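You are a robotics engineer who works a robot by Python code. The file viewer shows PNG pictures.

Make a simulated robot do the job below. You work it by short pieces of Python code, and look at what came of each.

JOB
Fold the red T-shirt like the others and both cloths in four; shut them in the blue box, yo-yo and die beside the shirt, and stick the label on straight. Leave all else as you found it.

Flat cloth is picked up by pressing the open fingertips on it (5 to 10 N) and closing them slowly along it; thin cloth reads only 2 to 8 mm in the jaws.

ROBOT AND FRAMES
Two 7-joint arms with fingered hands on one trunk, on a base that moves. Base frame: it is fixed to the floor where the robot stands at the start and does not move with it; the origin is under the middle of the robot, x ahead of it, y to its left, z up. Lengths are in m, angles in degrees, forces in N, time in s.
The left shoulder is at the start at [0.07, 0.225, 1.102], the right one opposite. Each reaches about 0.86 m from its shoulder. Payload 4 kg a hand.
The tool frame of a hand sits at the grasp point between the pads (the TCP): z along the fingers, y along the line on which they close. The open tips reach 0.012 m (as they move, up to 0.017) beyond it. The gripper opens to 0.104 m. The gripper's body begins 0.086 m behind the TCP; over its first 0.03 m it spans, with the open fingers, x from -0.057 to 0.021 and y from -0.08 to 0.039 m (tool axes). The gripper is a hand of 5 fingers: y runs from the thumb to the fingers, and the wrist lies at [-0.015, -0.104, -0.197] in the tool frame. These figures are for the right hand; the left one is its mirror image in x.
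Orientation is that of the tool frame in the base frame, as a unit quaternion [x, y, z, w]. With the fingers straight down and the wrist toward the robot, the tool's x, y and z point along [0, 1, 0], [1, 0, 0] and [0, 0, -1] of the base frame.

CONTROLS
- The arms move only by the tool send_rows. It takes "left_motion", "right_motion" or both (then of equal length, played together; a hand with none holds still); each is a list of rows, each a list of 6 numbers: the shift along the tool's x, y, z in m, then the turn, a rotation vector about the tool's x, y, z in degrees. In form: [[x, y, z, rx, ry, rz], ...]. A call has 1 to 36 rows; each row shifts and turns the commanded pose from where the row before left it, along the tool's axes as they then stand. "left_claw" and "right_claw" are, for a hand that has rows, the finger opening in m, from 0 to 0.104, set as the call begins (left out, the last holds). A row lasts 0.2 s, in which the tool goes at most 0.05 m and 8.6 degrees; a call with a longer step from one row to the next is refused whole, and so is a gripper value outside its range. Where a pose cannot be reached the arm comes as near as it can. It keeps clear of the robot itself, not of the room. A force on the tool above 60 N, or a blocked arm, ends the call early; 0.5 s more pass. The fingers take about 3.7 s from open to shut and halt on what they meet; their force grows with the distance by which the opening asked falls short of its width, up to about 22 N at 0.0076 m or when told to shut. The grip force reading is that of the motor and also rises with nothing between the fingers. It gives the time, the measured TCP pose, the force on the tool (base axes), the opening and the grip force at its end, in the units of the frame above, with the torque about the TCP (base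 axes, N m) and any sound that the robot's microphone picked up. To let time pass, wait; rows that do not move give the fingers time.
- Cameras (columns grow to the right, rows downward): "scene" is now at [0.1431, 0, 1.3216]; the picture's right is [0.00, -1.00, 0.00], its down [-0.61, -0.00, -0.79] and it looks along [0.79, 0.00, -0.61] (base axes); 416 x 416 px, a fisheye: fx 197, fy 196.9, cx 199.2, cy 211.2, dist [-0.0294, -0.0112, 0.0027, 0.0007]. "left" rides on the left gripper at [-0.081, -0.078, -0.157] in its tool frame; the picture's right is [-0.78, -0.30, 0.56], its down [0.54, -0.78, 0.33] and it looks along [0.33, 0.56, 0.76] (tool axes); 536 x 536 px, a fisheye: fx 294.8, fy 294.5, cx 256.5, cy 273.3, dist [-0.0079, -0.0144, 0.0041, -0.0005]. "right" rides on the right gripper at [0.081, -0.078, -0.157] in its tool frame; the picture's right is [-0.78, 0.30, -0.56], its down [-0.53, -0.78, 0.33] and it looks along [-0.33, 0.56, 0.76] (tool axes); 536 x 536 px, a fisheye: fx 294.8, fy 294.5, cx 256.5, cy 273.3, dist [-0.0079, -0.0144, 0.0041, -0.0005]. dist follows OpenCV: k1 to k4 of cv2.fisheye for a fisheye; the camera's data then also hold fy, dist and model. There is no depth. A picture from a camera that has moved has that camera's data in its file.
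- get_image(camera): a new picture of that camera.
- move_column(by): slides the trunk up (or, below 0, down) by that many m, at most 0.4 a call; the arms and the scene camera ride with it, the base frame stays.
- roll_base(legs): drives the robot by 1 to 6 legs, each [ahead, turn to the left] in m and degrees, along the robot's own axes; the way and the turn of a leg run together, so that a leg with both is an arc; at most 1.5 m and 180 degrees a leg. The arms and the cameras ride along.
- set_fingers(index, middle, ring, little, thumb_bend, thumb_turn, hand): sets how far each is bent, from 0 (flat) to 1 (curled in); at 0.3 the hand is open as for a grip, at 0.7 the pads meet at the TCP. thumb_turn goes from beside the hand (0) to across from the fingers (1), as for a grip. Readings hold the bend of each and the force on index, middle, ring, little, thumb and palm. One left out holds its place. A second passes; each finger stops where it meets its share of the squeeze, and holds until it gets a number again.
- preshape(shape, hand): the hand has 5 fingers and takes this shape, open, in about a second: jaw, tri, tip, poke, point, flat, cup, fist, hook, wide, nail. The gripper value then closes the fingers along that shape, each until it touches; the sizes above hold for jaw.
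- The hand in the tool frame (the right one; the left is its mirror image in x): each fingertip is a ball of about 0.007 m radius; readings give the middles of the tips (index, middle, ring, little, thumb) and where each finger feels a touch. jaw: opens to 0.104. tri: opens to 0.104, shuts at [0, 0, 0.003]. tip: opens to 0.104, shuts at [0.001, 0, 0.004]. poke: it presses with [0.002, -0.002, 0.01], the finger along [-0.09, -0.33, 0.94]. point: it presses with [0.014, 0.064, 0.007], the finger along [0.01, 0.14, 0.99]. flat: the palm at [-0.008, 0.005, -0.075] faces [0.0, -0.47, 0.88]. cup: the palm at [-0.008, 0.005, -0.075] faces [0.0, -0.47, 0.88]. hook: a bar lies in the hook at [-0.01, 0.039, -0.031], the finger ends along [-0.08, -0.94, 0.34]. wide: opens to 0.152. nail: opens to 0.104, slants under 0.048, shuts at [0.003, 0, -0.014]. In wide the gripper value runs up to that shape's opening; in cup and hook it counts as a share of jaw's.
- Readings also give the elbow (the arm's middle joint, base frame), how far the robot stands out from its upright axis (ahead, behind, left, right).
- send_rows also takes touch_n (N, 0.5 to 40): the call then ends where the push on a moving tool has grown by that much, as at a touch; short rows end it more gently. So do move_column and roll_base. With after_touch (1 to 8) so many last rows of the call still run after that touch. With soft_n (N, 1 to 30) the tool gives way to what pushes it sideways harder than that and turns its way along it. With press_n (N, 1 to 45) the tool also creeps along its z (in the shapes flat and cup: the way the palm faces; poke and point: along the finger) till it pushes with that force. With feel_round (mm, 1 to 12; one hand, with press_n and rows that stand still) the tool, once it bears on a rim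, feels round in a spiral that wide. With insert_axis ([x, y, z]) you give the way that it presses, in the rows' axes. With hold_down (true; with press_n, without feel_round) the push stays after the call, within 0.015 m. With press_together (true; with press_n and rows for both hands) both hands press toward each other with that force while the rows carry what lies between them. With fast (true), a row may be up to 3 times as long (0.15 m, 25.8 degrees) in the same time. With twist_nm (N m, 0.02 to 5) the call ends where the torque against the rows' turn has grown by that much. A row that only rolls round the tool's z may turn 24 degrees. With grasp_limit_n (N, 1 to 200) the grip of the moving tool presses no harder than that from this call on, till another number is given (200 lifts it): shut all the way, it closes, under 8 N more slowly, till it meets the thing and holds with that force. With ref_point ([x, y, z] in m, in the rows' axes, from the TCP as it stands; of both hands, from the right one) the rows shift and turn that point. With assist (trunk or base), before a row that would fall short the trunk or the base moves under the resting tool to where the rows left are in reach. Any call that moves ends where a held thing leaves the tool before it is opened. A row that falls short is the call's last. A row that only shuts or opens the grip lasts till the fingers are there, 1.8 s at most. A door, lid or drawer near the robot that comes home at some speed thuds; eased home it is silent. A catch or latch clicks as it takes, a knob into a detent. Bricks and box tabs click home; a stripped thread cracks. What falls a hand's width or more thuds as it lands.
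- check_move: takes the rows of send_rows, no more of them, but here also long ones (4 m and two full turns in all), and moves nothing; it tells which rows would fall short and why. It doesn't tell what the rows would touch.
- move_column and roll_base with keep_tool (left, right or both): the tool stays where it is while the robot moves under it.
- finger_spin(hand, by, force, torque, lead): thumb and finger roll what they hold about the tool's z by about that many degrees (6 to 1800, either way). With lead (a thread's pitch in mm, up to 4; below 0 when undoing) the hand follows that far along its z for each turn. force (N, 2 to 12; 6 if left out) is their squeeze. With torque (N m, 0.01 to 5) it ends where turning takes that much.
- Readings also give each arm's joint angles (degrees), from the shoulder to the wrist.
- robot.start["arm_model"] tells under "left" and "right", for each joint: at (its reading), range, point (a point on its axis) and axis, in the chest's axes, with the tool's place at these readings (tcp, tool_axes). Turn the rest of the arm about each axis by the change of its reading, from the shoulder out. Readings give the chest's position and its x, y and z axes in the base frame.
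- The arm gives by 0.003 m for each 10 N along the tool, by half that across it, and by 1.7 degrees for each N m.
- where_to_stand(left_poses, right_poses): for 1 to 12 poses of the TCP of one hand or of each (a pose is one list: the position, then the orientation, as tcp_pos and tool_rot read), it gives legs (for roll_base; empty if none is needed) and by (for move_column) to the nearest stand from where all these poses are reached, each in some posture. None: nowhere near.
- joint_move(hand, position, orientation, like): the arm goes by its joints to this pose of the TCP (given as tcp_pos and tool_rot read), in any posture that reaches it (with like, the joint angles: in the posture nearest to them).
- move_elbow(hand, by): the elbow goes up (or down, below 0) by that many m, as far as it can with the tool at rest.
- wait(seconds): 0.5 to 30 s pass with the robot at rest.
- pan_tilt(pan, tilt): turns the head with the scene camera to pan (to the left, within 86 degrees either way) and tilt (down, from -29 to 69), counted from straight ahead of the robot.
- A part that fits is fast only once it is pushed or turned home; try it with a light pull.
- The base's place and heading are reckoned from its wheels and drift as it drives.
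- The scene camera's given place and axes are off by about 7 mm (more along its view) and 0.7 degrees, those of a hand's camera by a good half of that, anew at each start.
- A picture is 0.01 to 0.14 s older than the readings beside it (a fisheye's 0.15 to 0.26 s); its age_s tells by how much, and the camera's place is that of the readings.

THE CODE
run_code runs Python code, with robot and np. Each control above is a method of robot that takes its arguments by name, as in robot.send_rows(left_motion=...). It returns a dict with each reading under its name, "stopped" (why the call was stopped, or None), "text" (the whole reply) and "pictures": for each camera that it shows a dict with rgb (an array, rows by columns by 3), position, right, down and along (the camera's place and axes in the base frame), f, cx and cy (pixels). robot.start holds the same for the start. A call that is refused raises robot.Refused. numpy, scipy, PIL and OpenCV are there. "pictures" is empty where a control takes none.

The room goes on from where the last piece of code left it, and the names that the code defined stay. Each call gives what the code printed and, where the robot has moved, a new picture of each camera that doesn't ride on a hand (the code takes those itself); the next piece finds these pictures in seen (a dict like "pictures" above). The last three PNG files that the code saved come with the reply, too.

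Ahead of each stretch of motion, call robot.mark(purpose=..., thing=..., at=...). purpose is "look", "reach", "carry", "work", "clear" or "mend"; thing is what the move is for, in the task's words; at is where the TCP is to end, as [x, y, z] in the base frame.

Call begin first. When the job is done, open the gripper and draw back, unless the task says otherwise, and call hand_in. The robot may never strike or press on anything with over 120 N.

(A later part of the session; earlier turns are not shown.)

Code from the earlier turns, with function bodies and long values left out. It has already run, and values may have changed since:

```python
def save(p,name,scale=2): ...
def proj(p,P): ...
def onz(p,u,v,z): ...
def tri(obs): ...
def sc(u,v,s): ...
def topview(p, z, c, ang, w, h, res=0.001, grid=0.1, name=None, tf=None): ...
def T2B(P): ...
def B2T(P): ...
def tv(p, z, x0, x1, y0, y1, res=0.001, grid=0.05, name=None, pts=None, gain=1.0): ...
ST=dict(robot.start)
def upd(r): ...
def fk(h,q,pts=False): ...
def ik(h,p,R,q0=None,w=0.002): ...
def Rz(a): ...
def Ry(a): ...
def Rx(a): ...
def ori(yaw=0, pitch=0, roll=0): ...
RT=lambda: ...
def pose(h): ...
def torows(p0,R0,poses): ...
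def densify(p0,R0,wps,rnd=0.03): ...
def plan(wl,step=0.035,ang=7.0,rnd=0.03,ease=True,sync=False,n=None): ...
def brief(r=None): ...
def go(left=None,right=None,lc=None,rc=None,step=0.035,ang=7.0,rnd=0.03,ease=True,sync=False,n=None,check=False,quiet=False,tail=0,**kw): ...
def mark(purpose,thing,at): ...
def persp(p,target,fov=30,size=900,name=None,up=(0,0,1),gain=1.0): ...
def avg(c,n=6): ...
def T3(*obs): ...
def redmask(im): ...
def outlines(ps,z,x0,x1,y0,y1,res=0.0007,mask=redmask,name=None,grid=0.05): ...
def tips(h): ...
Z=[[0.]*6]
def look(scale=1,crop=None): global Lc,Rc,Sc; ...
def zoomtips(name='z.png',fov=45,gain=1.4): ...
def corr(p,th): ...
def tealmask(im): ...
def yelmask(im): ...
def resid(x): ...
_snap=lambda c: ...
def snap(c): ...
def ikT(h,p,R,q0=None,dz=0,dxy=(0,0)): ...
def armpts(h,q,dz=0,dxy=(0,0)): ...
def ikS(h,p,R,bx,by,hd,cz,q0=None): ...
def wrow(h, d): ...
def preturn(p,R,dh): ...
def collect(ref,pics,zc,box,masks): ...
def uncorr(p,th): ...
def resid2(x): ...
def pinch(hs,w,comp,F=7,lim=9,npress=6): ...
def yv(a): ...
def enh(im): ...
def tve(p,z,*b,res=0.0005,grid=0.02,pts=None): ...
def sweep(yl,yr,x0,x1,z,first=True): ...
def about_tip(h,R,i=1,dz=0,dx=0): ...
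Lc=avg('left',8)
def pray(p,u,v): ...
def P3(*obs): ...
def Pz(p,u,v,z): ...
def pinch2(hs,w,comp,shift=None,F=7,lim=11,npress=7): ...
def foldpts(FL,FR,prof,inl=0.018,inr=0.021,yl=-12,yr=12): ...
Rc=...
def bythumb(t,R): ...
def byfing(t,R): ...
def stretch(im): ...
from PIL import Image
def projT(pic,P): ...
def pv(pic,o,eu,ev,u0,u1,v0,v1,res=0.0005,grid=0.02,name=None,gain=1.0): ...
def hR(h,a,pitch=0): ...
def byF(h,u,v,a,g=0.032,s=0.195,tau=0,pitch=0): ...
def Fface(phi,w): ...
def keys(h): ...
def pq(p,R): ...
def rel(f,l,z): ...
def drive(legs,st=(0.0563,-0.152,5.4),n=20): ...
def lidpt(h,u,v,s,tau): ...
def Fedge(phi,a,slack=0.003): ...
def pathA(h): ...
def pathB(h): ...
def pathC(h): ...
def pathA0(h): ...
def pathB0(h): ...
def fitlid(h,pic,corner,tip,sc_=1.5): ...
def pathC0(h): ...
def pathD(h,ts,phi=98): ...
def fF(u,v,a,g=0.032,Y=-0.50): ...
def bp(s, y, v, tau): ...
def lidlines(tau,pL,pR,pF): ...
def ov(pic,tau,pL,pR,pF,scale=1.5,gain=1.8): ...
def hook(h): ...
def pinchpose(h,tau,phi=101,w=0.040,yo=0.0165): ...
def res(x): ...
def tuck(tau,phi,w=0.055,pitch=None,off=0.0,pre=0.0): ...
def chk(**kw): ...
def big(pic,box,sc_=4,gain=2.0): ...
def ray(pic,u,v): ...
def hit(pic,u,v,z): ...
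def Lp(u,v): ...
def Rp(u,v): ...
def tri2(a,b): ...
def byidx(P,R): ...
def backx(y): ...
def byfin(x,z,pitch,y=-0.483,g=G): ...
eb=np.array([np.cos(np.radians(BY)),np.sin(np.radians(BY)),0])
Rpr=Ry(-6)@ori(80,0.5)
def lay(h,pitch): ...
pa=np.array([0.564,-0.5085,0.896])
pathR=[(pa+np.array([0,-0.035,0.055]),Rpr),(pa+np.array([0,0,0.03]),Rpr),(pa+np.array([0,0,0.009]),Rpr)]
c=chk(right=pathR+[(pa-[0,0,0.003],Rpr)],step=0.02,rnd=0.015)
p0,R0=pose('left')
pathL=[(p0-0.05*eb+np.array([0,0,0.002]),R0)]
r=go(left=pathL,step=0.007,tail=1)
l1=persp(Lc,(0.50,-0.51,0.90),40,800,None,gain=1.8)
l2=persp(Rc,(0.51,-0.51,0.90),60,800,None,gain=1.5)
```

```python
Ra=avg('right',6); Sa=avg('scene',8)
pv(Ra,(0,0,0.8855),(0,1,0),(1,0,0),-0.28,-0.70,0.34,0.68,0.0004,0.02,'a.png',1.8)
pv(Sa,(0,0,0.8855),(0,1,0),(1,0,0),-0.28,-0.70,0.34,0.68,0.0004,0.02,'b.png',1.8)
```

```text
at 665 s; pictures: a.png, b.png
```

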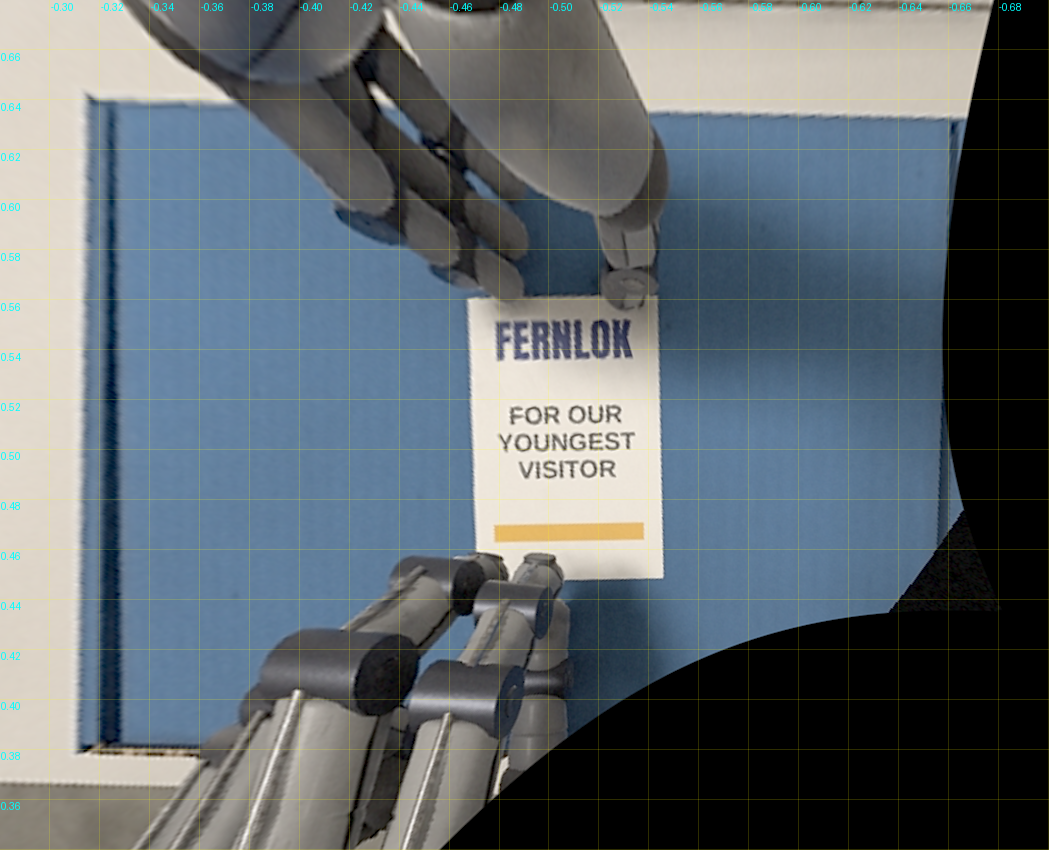

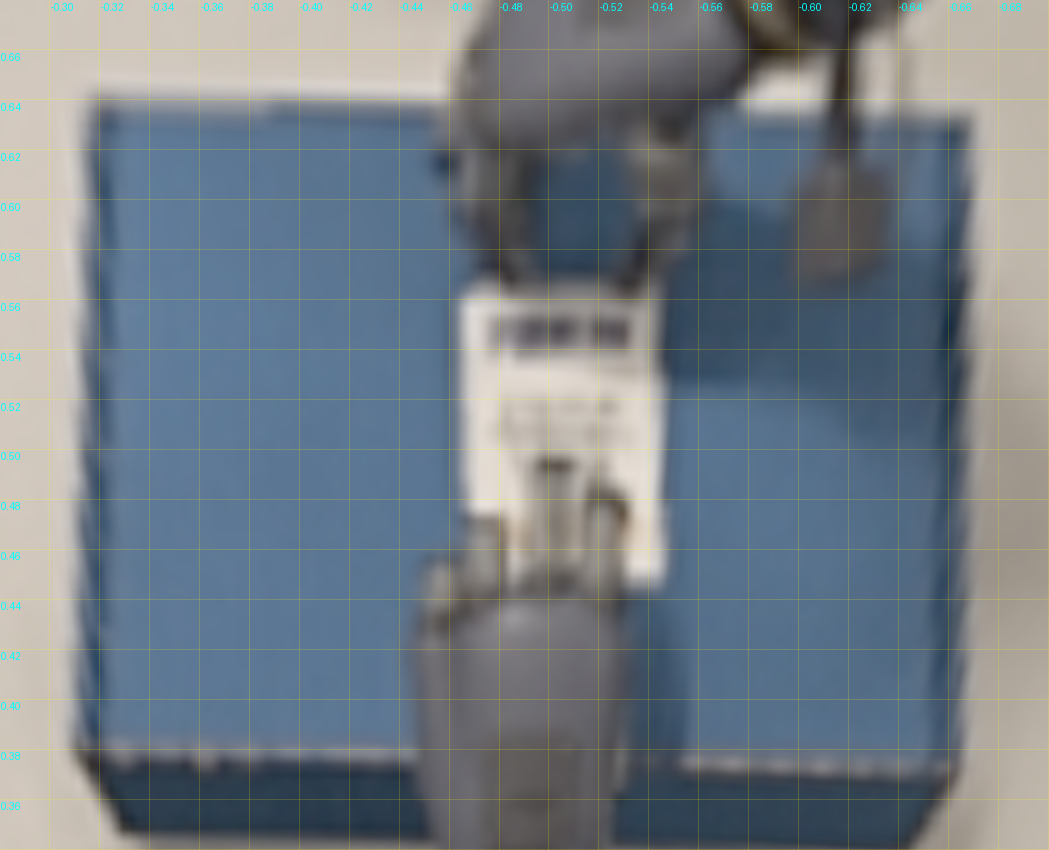

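```python
p0,R0=pose('left')
pathL=[(p0+np.array([-0.012,0.005,0.03]),R0),((0.42,-0.36,0.975),ori(-8,58)),((0.42,-0.17,0.99),ori(-12,50))]
c=chk(left=pathL,step=0.03,rnd=0.03); print(c)
if 'every row' in c:
    mark('clear','label',(0.42,-0.17,0.99))
    r=go(left=pathL,step=0.03,rnd=0.03,lc=0.07)
    pr,Rr=pose('right')
    el=np.array([np.cos(np.radians(1.0)),np.sin(np.radians(1.0)),0])
    d=np.array([0.4565,-0.5095,pr[2]-0.002])-pr
    print(chk(right=[(pr+d,Rr)],step=0.01))
    mark('work','label',tuple(pr+d))
    rows=Z*2+[wrow('right',d/18)]*18+Z*2
    r=robot.send_rows(right_motion=rows,press_n=9); upd(r); brief(r); print(r['stopped'])
    print(tips('right'))
    look()
```

```text
every row is in reach
 > right_touch: [-, -, -, -, [0.0048, -0.0264, 0.0129]]
 > left joints allow a turn about the tool's z of: [240.0, -160.0]
l [ 0.4204 -0.1705  0.9914] z [ 0.75 -0.16 -0.65] y [ 0.63 -0.13  0.76] F [-1.2 -2.4 -0.2] w 0.0676 gf 0.0 ff [0.1, 0.0, 0.0, 0.0, 0.1, 0.0] q [ -4  78 -47 118 103  45 -42]
r [ 0.5649 -0.508   0.8986] z [ 0.11  0.01 -0.99] y [0.17 0.98 0.03] F [-0.5  0.8  6.1] w 0.0278 gf 0.1 ff [0.0, 0.0, 0.1, 0.1, 4.5, 0.1] q [ 68  19 -91  59 104 -41 -56]
t 668.8 chest [-0.0534 -0.4814  1.3096] hd -0.8
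every row is in reach
 > left_mean force: [0.76, -2.41, -0.05]
 > right_mean force: [0.99, 1.61, 9.94]
 > right_touch: [-, -, -, -, [0.0043, -0.0277, 0.0118]]
 > right joints allow a turn about the tool's z of: [0.0, -150.0]
l [ 0.4206 -0.1705  0.9913] z [ 0.75 -0.16 -0.65] y [ 0.63 -0.13  0.76] F [-1.2 -2.3  0. ] w 0.0676 gf 0.1 ff [0.1, 0.0, 0.1, 0.0, 0.0, 0.0] q [ -4  78 -47 118 103  46 -43]
r [ 0.4587 -0.5085  0.8963] z [ 0.11  0.01 -0.99] y [0.17 0.99 0.03] F [ 1.7  0.3 10.3] w 0.0299 gf 0.0 ff [0.0, 0.0, 0.0, 0.1, 7.7, 0.1] q [ 69  31 -99  90  82 -32 -27]
t 673.3 chest [-0.0533 -0.4813  1.3096] hd -0.8
None
[[ 0.4568 -0.4855  0.8923]
 [ 0.4732 -0.4889  0.8941]
 [ 0.4887 -0.491   0.8993]
 [ 0.5034 -0.4917  0.9131]
 [ 0.4554 -0.5305  0.8923]]
at 673 s; pictures: scene, h.png
```

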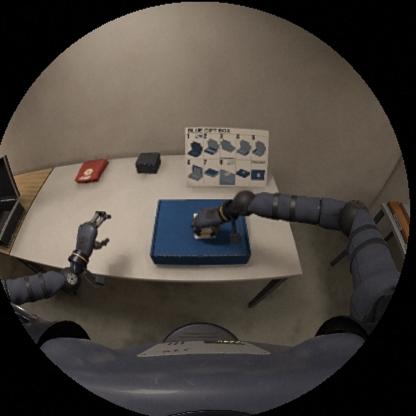

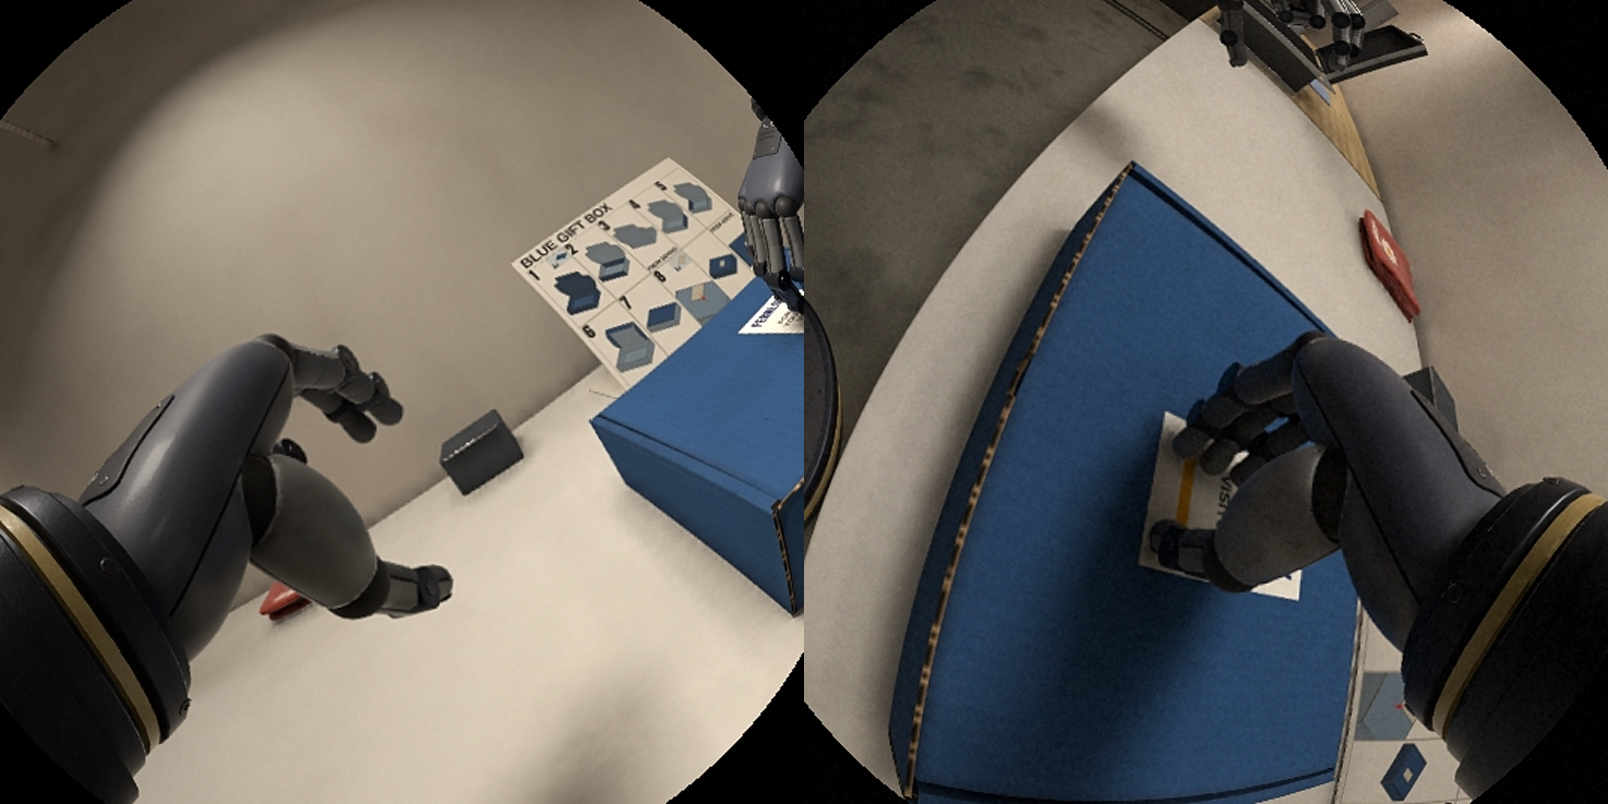

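```python
pr,Rr=pose('right'); th=tips('right')[4]
way=[np.array([0.4545,-0.484,th[2]]),np.array([0.553,-0.482,th[2]+0.002]),np.array([0.553,-0.506,th[2]+0.002]),np.array([0.4555,-0.508,th[2]])]
print(chk(right=[(pr+w-th,Rr) for w in way],step=0.012))
rows=[]; cur=th.copy()
for w,n in zip(way,(6,12,4,12)):
    rows+=[wrow('right',(w-cur)/n)]*n; cur=w
mark('work','label',tuple(pr+way[-1]-th))
r=robot.send_rows(right_motion=rows+Z*1,press_n=9); upd(r); brief(r); print(r['stopped'])
print(tips('right'))
```

```text
every row is in reach
 > right_touch: [-, -, -, -, [0.0058, -0.0237, 0.0117]]
 > right joints allow a turn about the tool's z of: [150.0, -150.0]
l [ 0.421  -0.1698  0.9906] z [ 0.75 -0.16 -0.65] y [ 0.63 -0.13  0.76] F [-2.2 -1.5  0.9] w 0.0676 gf 0.0 ff [0.0, 0.0, 0.0, 0.1, 0.0, 0.1] q [ -4  78 -47 118 103  45 -42]
r [ 0.4602 -0.4847  0.8973] z [ 0.12  0.01 -0.99] y [0.17 0.99 0.03] F [2.9 1.3 9.6] w 0.0299 gf 0.0 ff [0.0, 0.0, 0.0, 0.1, 12.9, 0.0] q [ 65  28 -94  88  77 -36 -25]
t 680.8 chest [-0.0531 -0.4811  1.3096] hd -0.8
None
[[ 0.4583 -0.4616  0.8933]
 [ 0.4747 -0.4651  0.8952]
 [ 0.4902 -0.4671  0.9004]
 [ 0.5049 -0.4678  0.9142]
 [ 0.4559 -0.5053  0.8936]]
at 681 s; pictures: scene
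```

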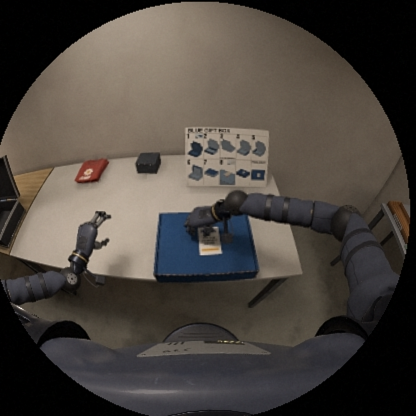

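```python
La=avg('left',5); Ra=avg('right',6); Sa=avg('scene',8)
look()
pv(Sa,(0,0,0.8855),(0,1,0),(1,0,0),-0.26,-0.76,0.24,0.66,0.0005,0.02,'a.png',1.8)
pv(La,(0,0,0.801),(0,1,0),(1,0,0),-0.2,-0.5,0.26,0.66,0.0005,0.02,'b.png',1.8)
```

```text
at 681 s; pictures: h.png, a.png, b.png
```

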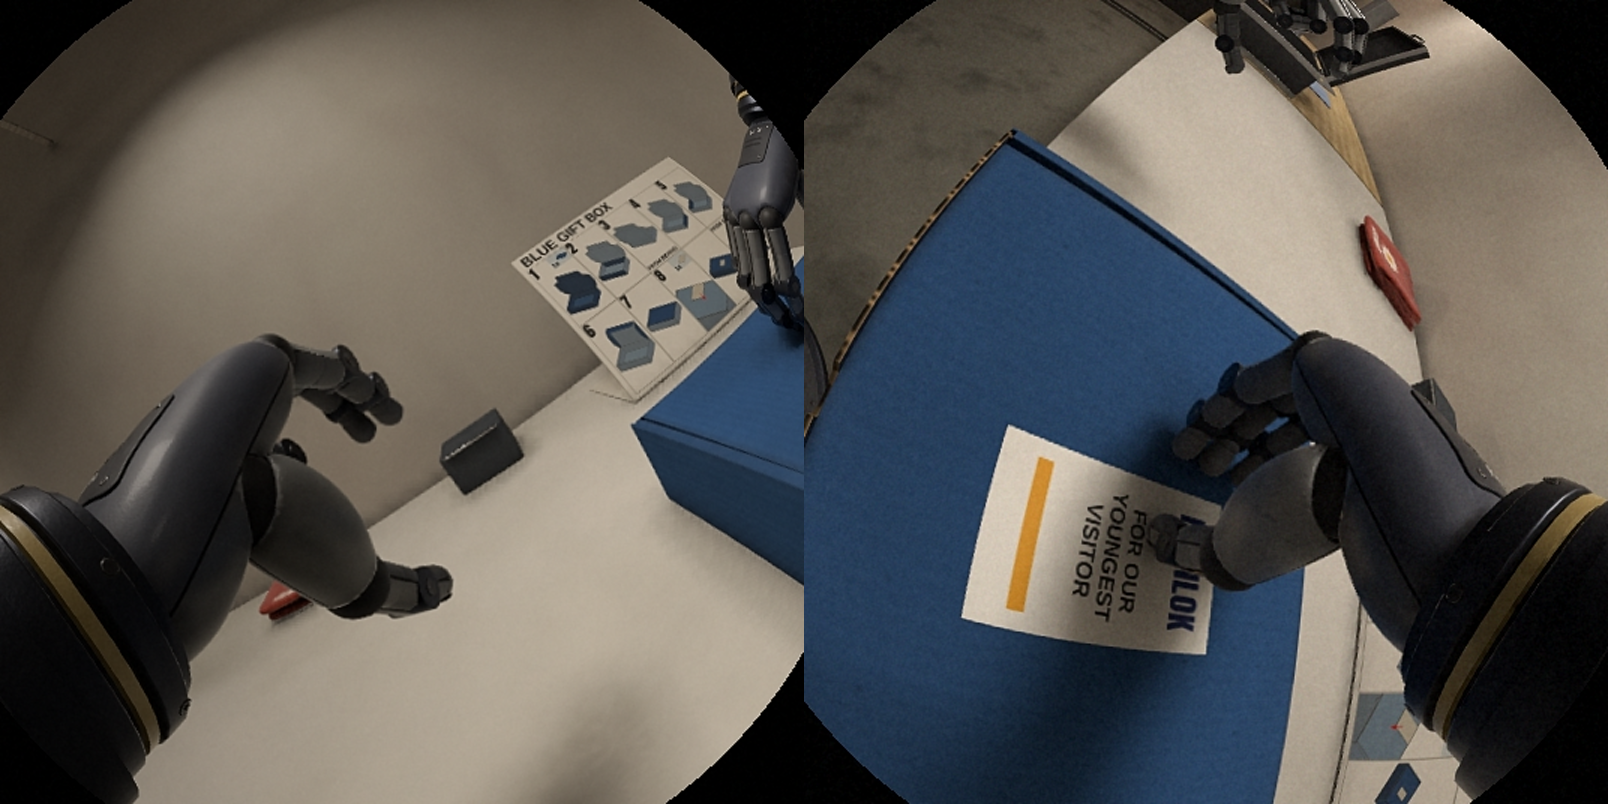

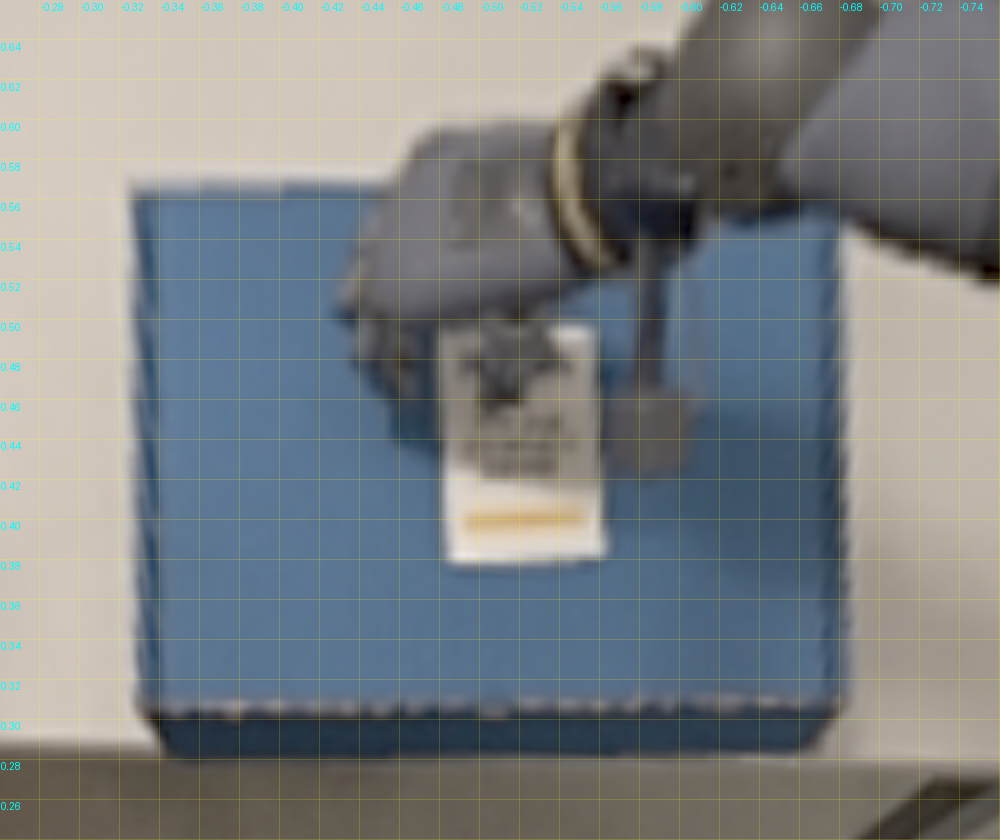

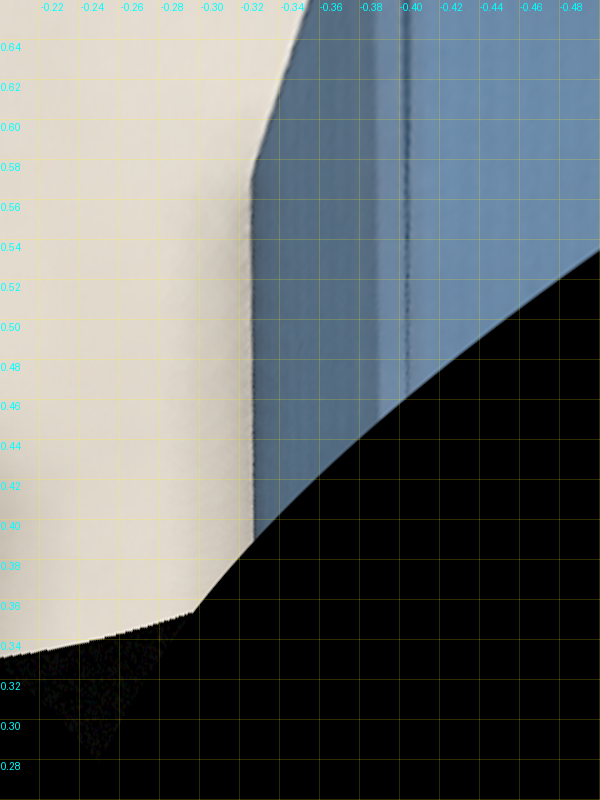

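```python
pr,Rr=pose('right')
Rq=Ry(-6)@ori(88,0.5)
path=[(pr+np.array([0,0,0.03]),Rr),((0.27,-0.522,0.935),Rq),((0.234,-0.525,0.915),Rq),((0.234,-0.525,0.846),Rq)]
push=[((0.252,-0.525,0.846),Rq),((0.311,-0.507,0.846),Rq)]
away=[((0.285,-0.515,0.86),Rq),((0.285,-0.56,0.96),Rq),((0.33,-0.78,1.0),ori(45,15))]
print(chk(right=path+push+away,step=0.035,rnd=0.012))
for k in (path[-1],push[-1]): print(ikS('right',np.array(k[0]),k[1],-0.053,-0.481,-0.8,1.309))
print([ (np.array(push[0][0])+Rq@np.array(t)).round(3).tolist() for t in ST['right_fingertips']])
```

```text
every row is in reach
[ 16  41 -65 121  42 -53 -27] e=0.000 a=0 elbow [ 0.09 -0.91  1.06] wrist [ 0.22 -0.63  1.04]
[ 27  35 -66 109  53 -53 -32] e=0.000 a=0 elbow [ 0.15 -0.88  1.06] wrist [ 0.3  -0.61  1.04]
[[0.247, -0.502, 0.842], [0.264, -0.504, 0.843], [0.279, -0.503, 0.848], [0.294, -0.502, 0.862], [0.251, -0.546, 0.843]]
at 681 s; pictures: scene
```

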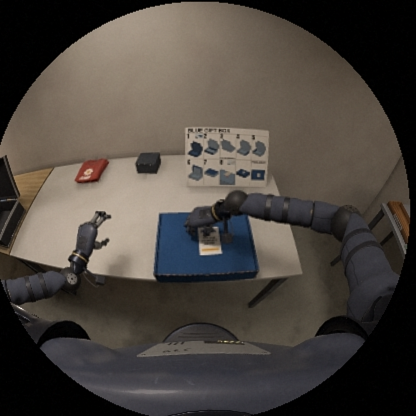

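```python
mark('mend','blue box',tuple(push[-1][0]))
r=go(right=path,step=0.028,rnd=0.012,quiet=True)
r=go(right=push,step=0.007,rnd=0.005)
Sa=avg('scene',6); La=avg('left',4)
pv(Sa,(0,0,0.8855),(0,1,0),(1,0,0),-0.26,-0.76,0.28,0.68,0.0005,0.02,'a.png',1.8)
look()
```

```text
> right_touch: [-, -, -, [-0.0534, 0.0299, -0.0298], -]
 > right joints allow a turn about the tool's z of: [150.0, -210.0]
l [ 0.4211 -0.1702  0.9907] z [ 0.75 -0.16 -0.65] y [ 0.63 -0.13  0.76] F [-1.4 -2.   1.6] w 0.0676 gf 0.1 ff [0.1, 0.0, 0.0, 0.0, 0.0, 0.1] q [ -4  78 -47 118 103  45 -42]
r [ 0.3109 -0.5068  0.8459] z [ 0.1   0.01 -0.99] y [0.03 1.   0.02] F [-3.  -0.3  1.7] w 0.0302 gf 0.0 ff [0.1, 0.0, 0.0, 1.5, 0.0, 0.0] q [  58   38 -103  109   52  -32   -9]
t 687.6 chest [-0.0531 -0.4816  1.3097] hd -0.8
at 688 s; pictures: scene, a.png, h.png
```

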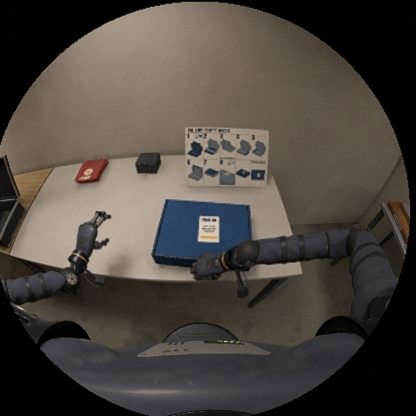

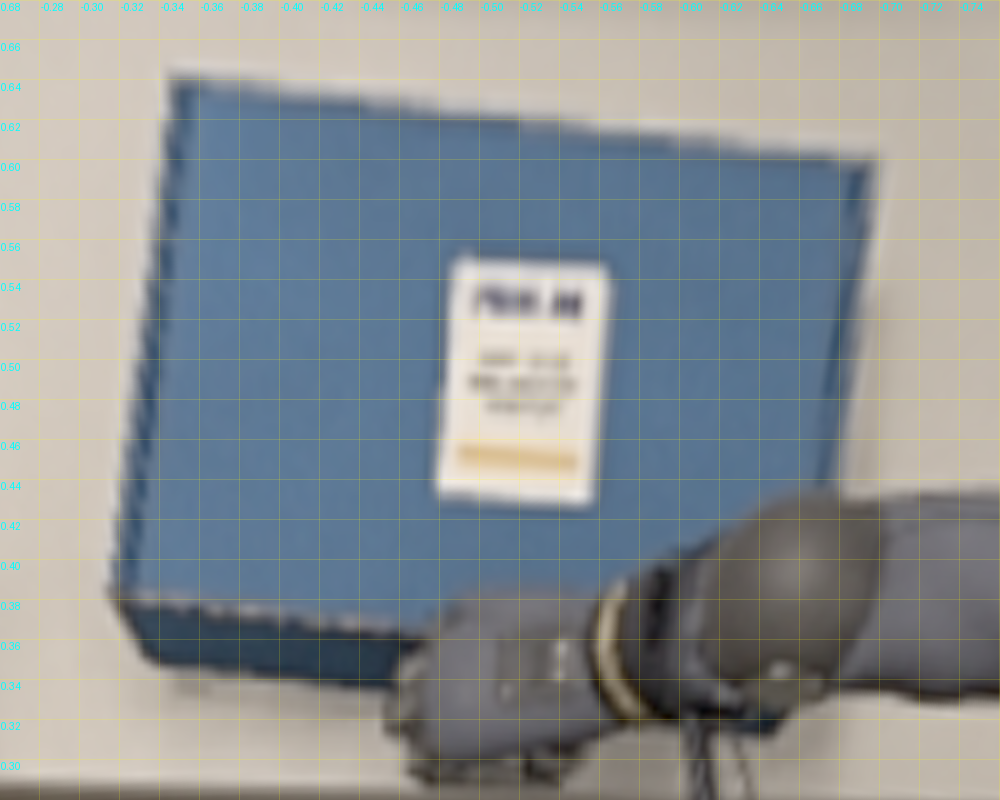

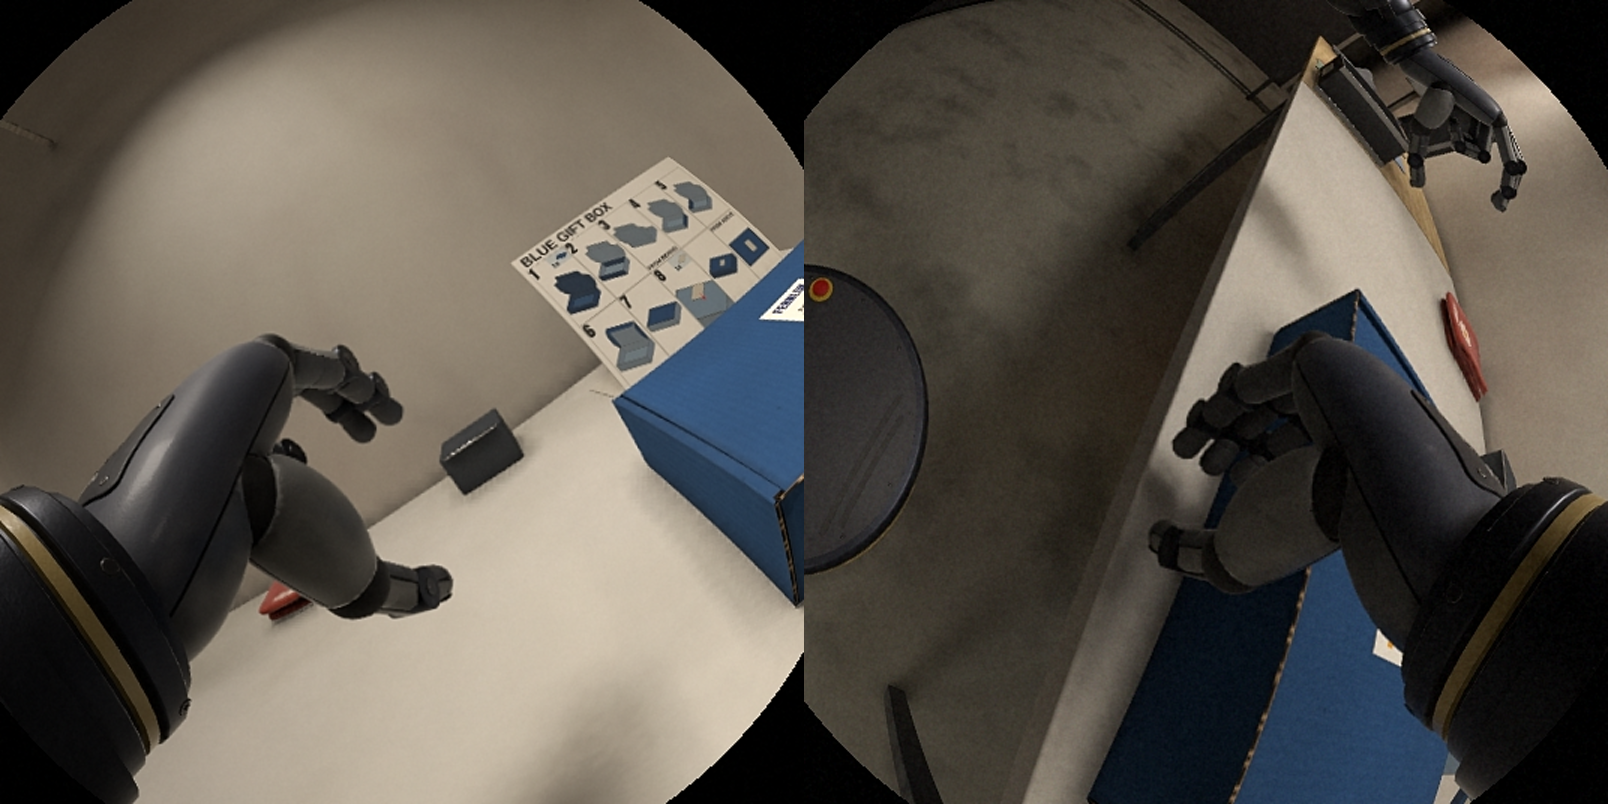

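```python
away=[((0.283,-0.515,0.865),Rq),((0.283,-0.56,0.96),Rq),((0.33,-0.74,1.02),ori(45,20))]
c=chk(right=away,step=0.03,rnd=0.015); print(c)
if 'every row' in c:
    mark('clear','blue box',(0.33,-0.74,1.02))
    r=go(right=away,step=0.03,rnd=0.015,rc=0.08)
Sa=avg('scene',6); La=avg('left',6); Ra=avg('right',8)
look()
pv(Ra,(0,0,0.885),(0,1,0),(1,0,0),-0.28,-0.74,0.30,0.68,0.0004,0,'a.png',1.8)
l1=persp(La,(0.48,-0.47,0.87),50,1000,'b.png',gain=1.7)
```

```text
every row is in reach
 > right joints allow a turn about the tool's z of: [0.0, 0.0]
l [ 0.4214 -0.1702  0.9905] z [ 0.75 -0.16 -0.65] y [ 0.63 -0.13  0.76] F [-1.8 -2.4  0.6] w 0.0676 gf 0.1 ff [0.0, 0.0, 0.0, 0.0, 0.0, 0.1] q [ -4  78 -47 118 103  45 -42]
r [ 0.3306 -0.7402  1.021 ] z [ 0.24  0.24 -0.94] y [0.66 0.66 0.34] F [-0.6  0.7  0.6] w 0.0806 gf 0.0 ff [0.0, 0.1, 0.0, 0.1, 0.0, 0.0] q [ 61  94 -94 132  87  -8 -21]
t 690.9 chest [-0.0527 -0.4815  1.3097] hd -0.8
at 691 s; pictures: scene, h.png, a.png, b.png
```

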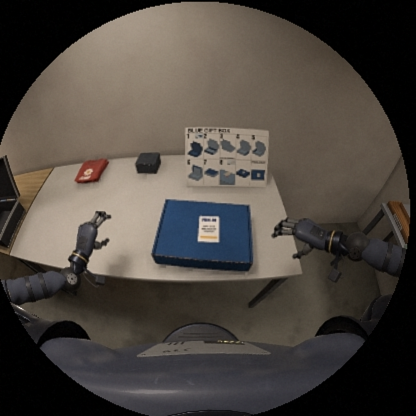

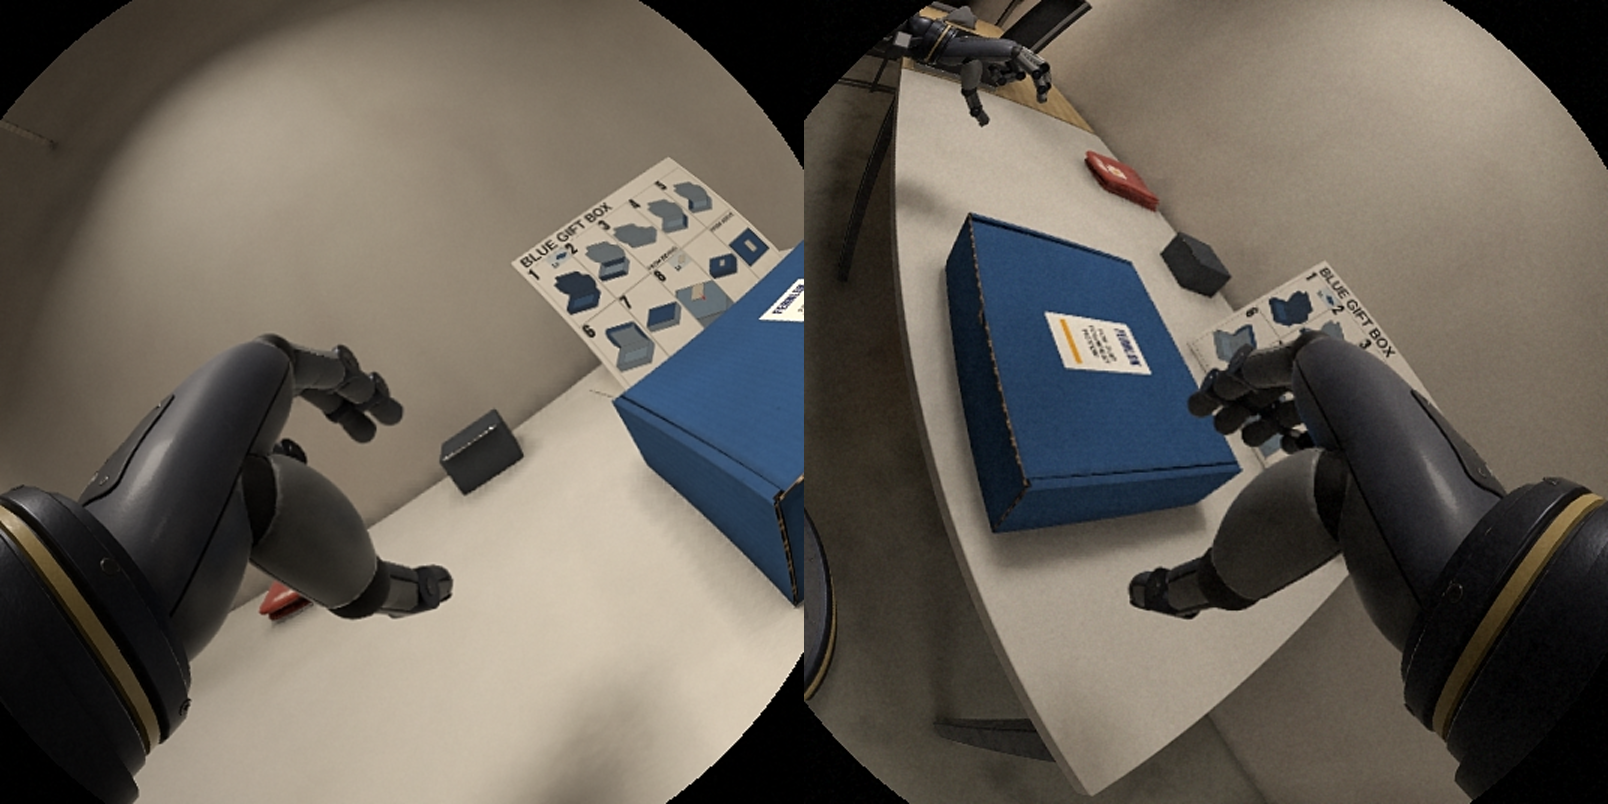

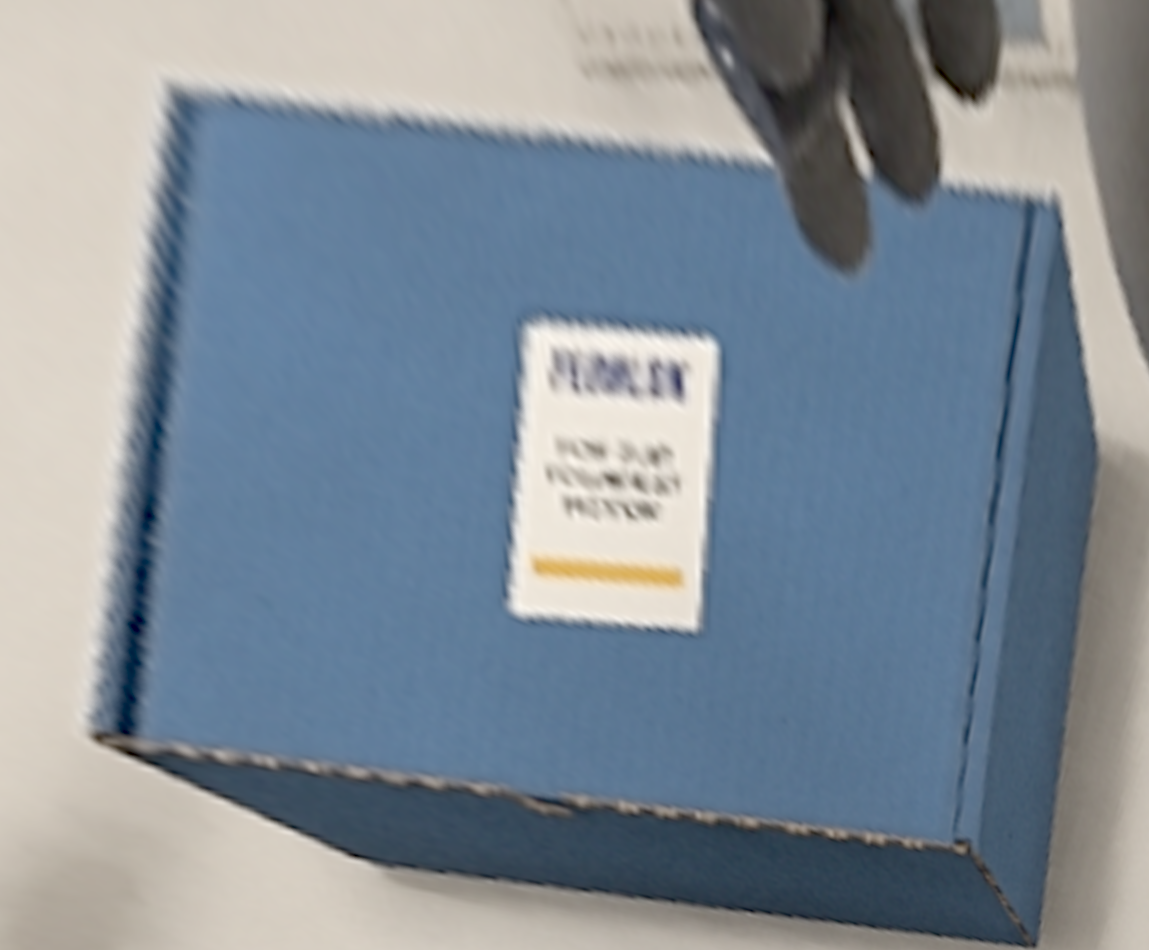

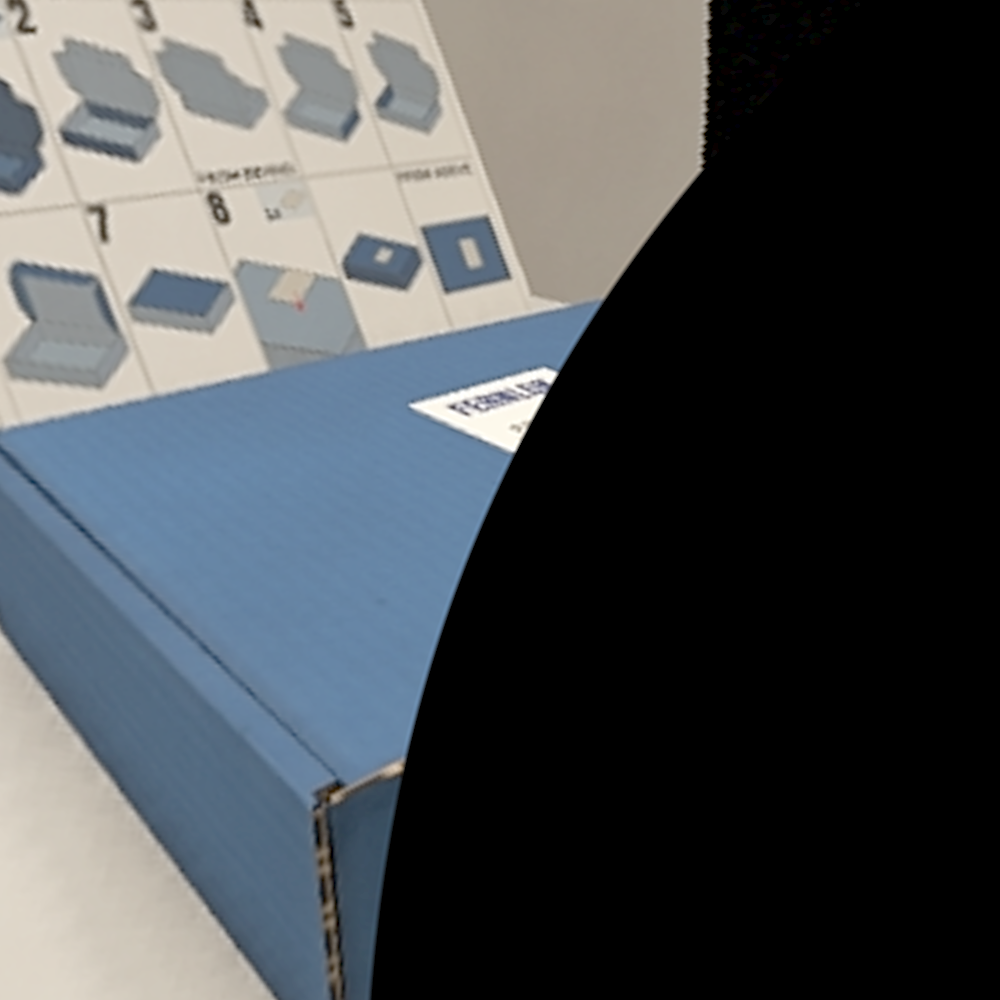

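Request:
hand_in()

```text
Handed in.
```

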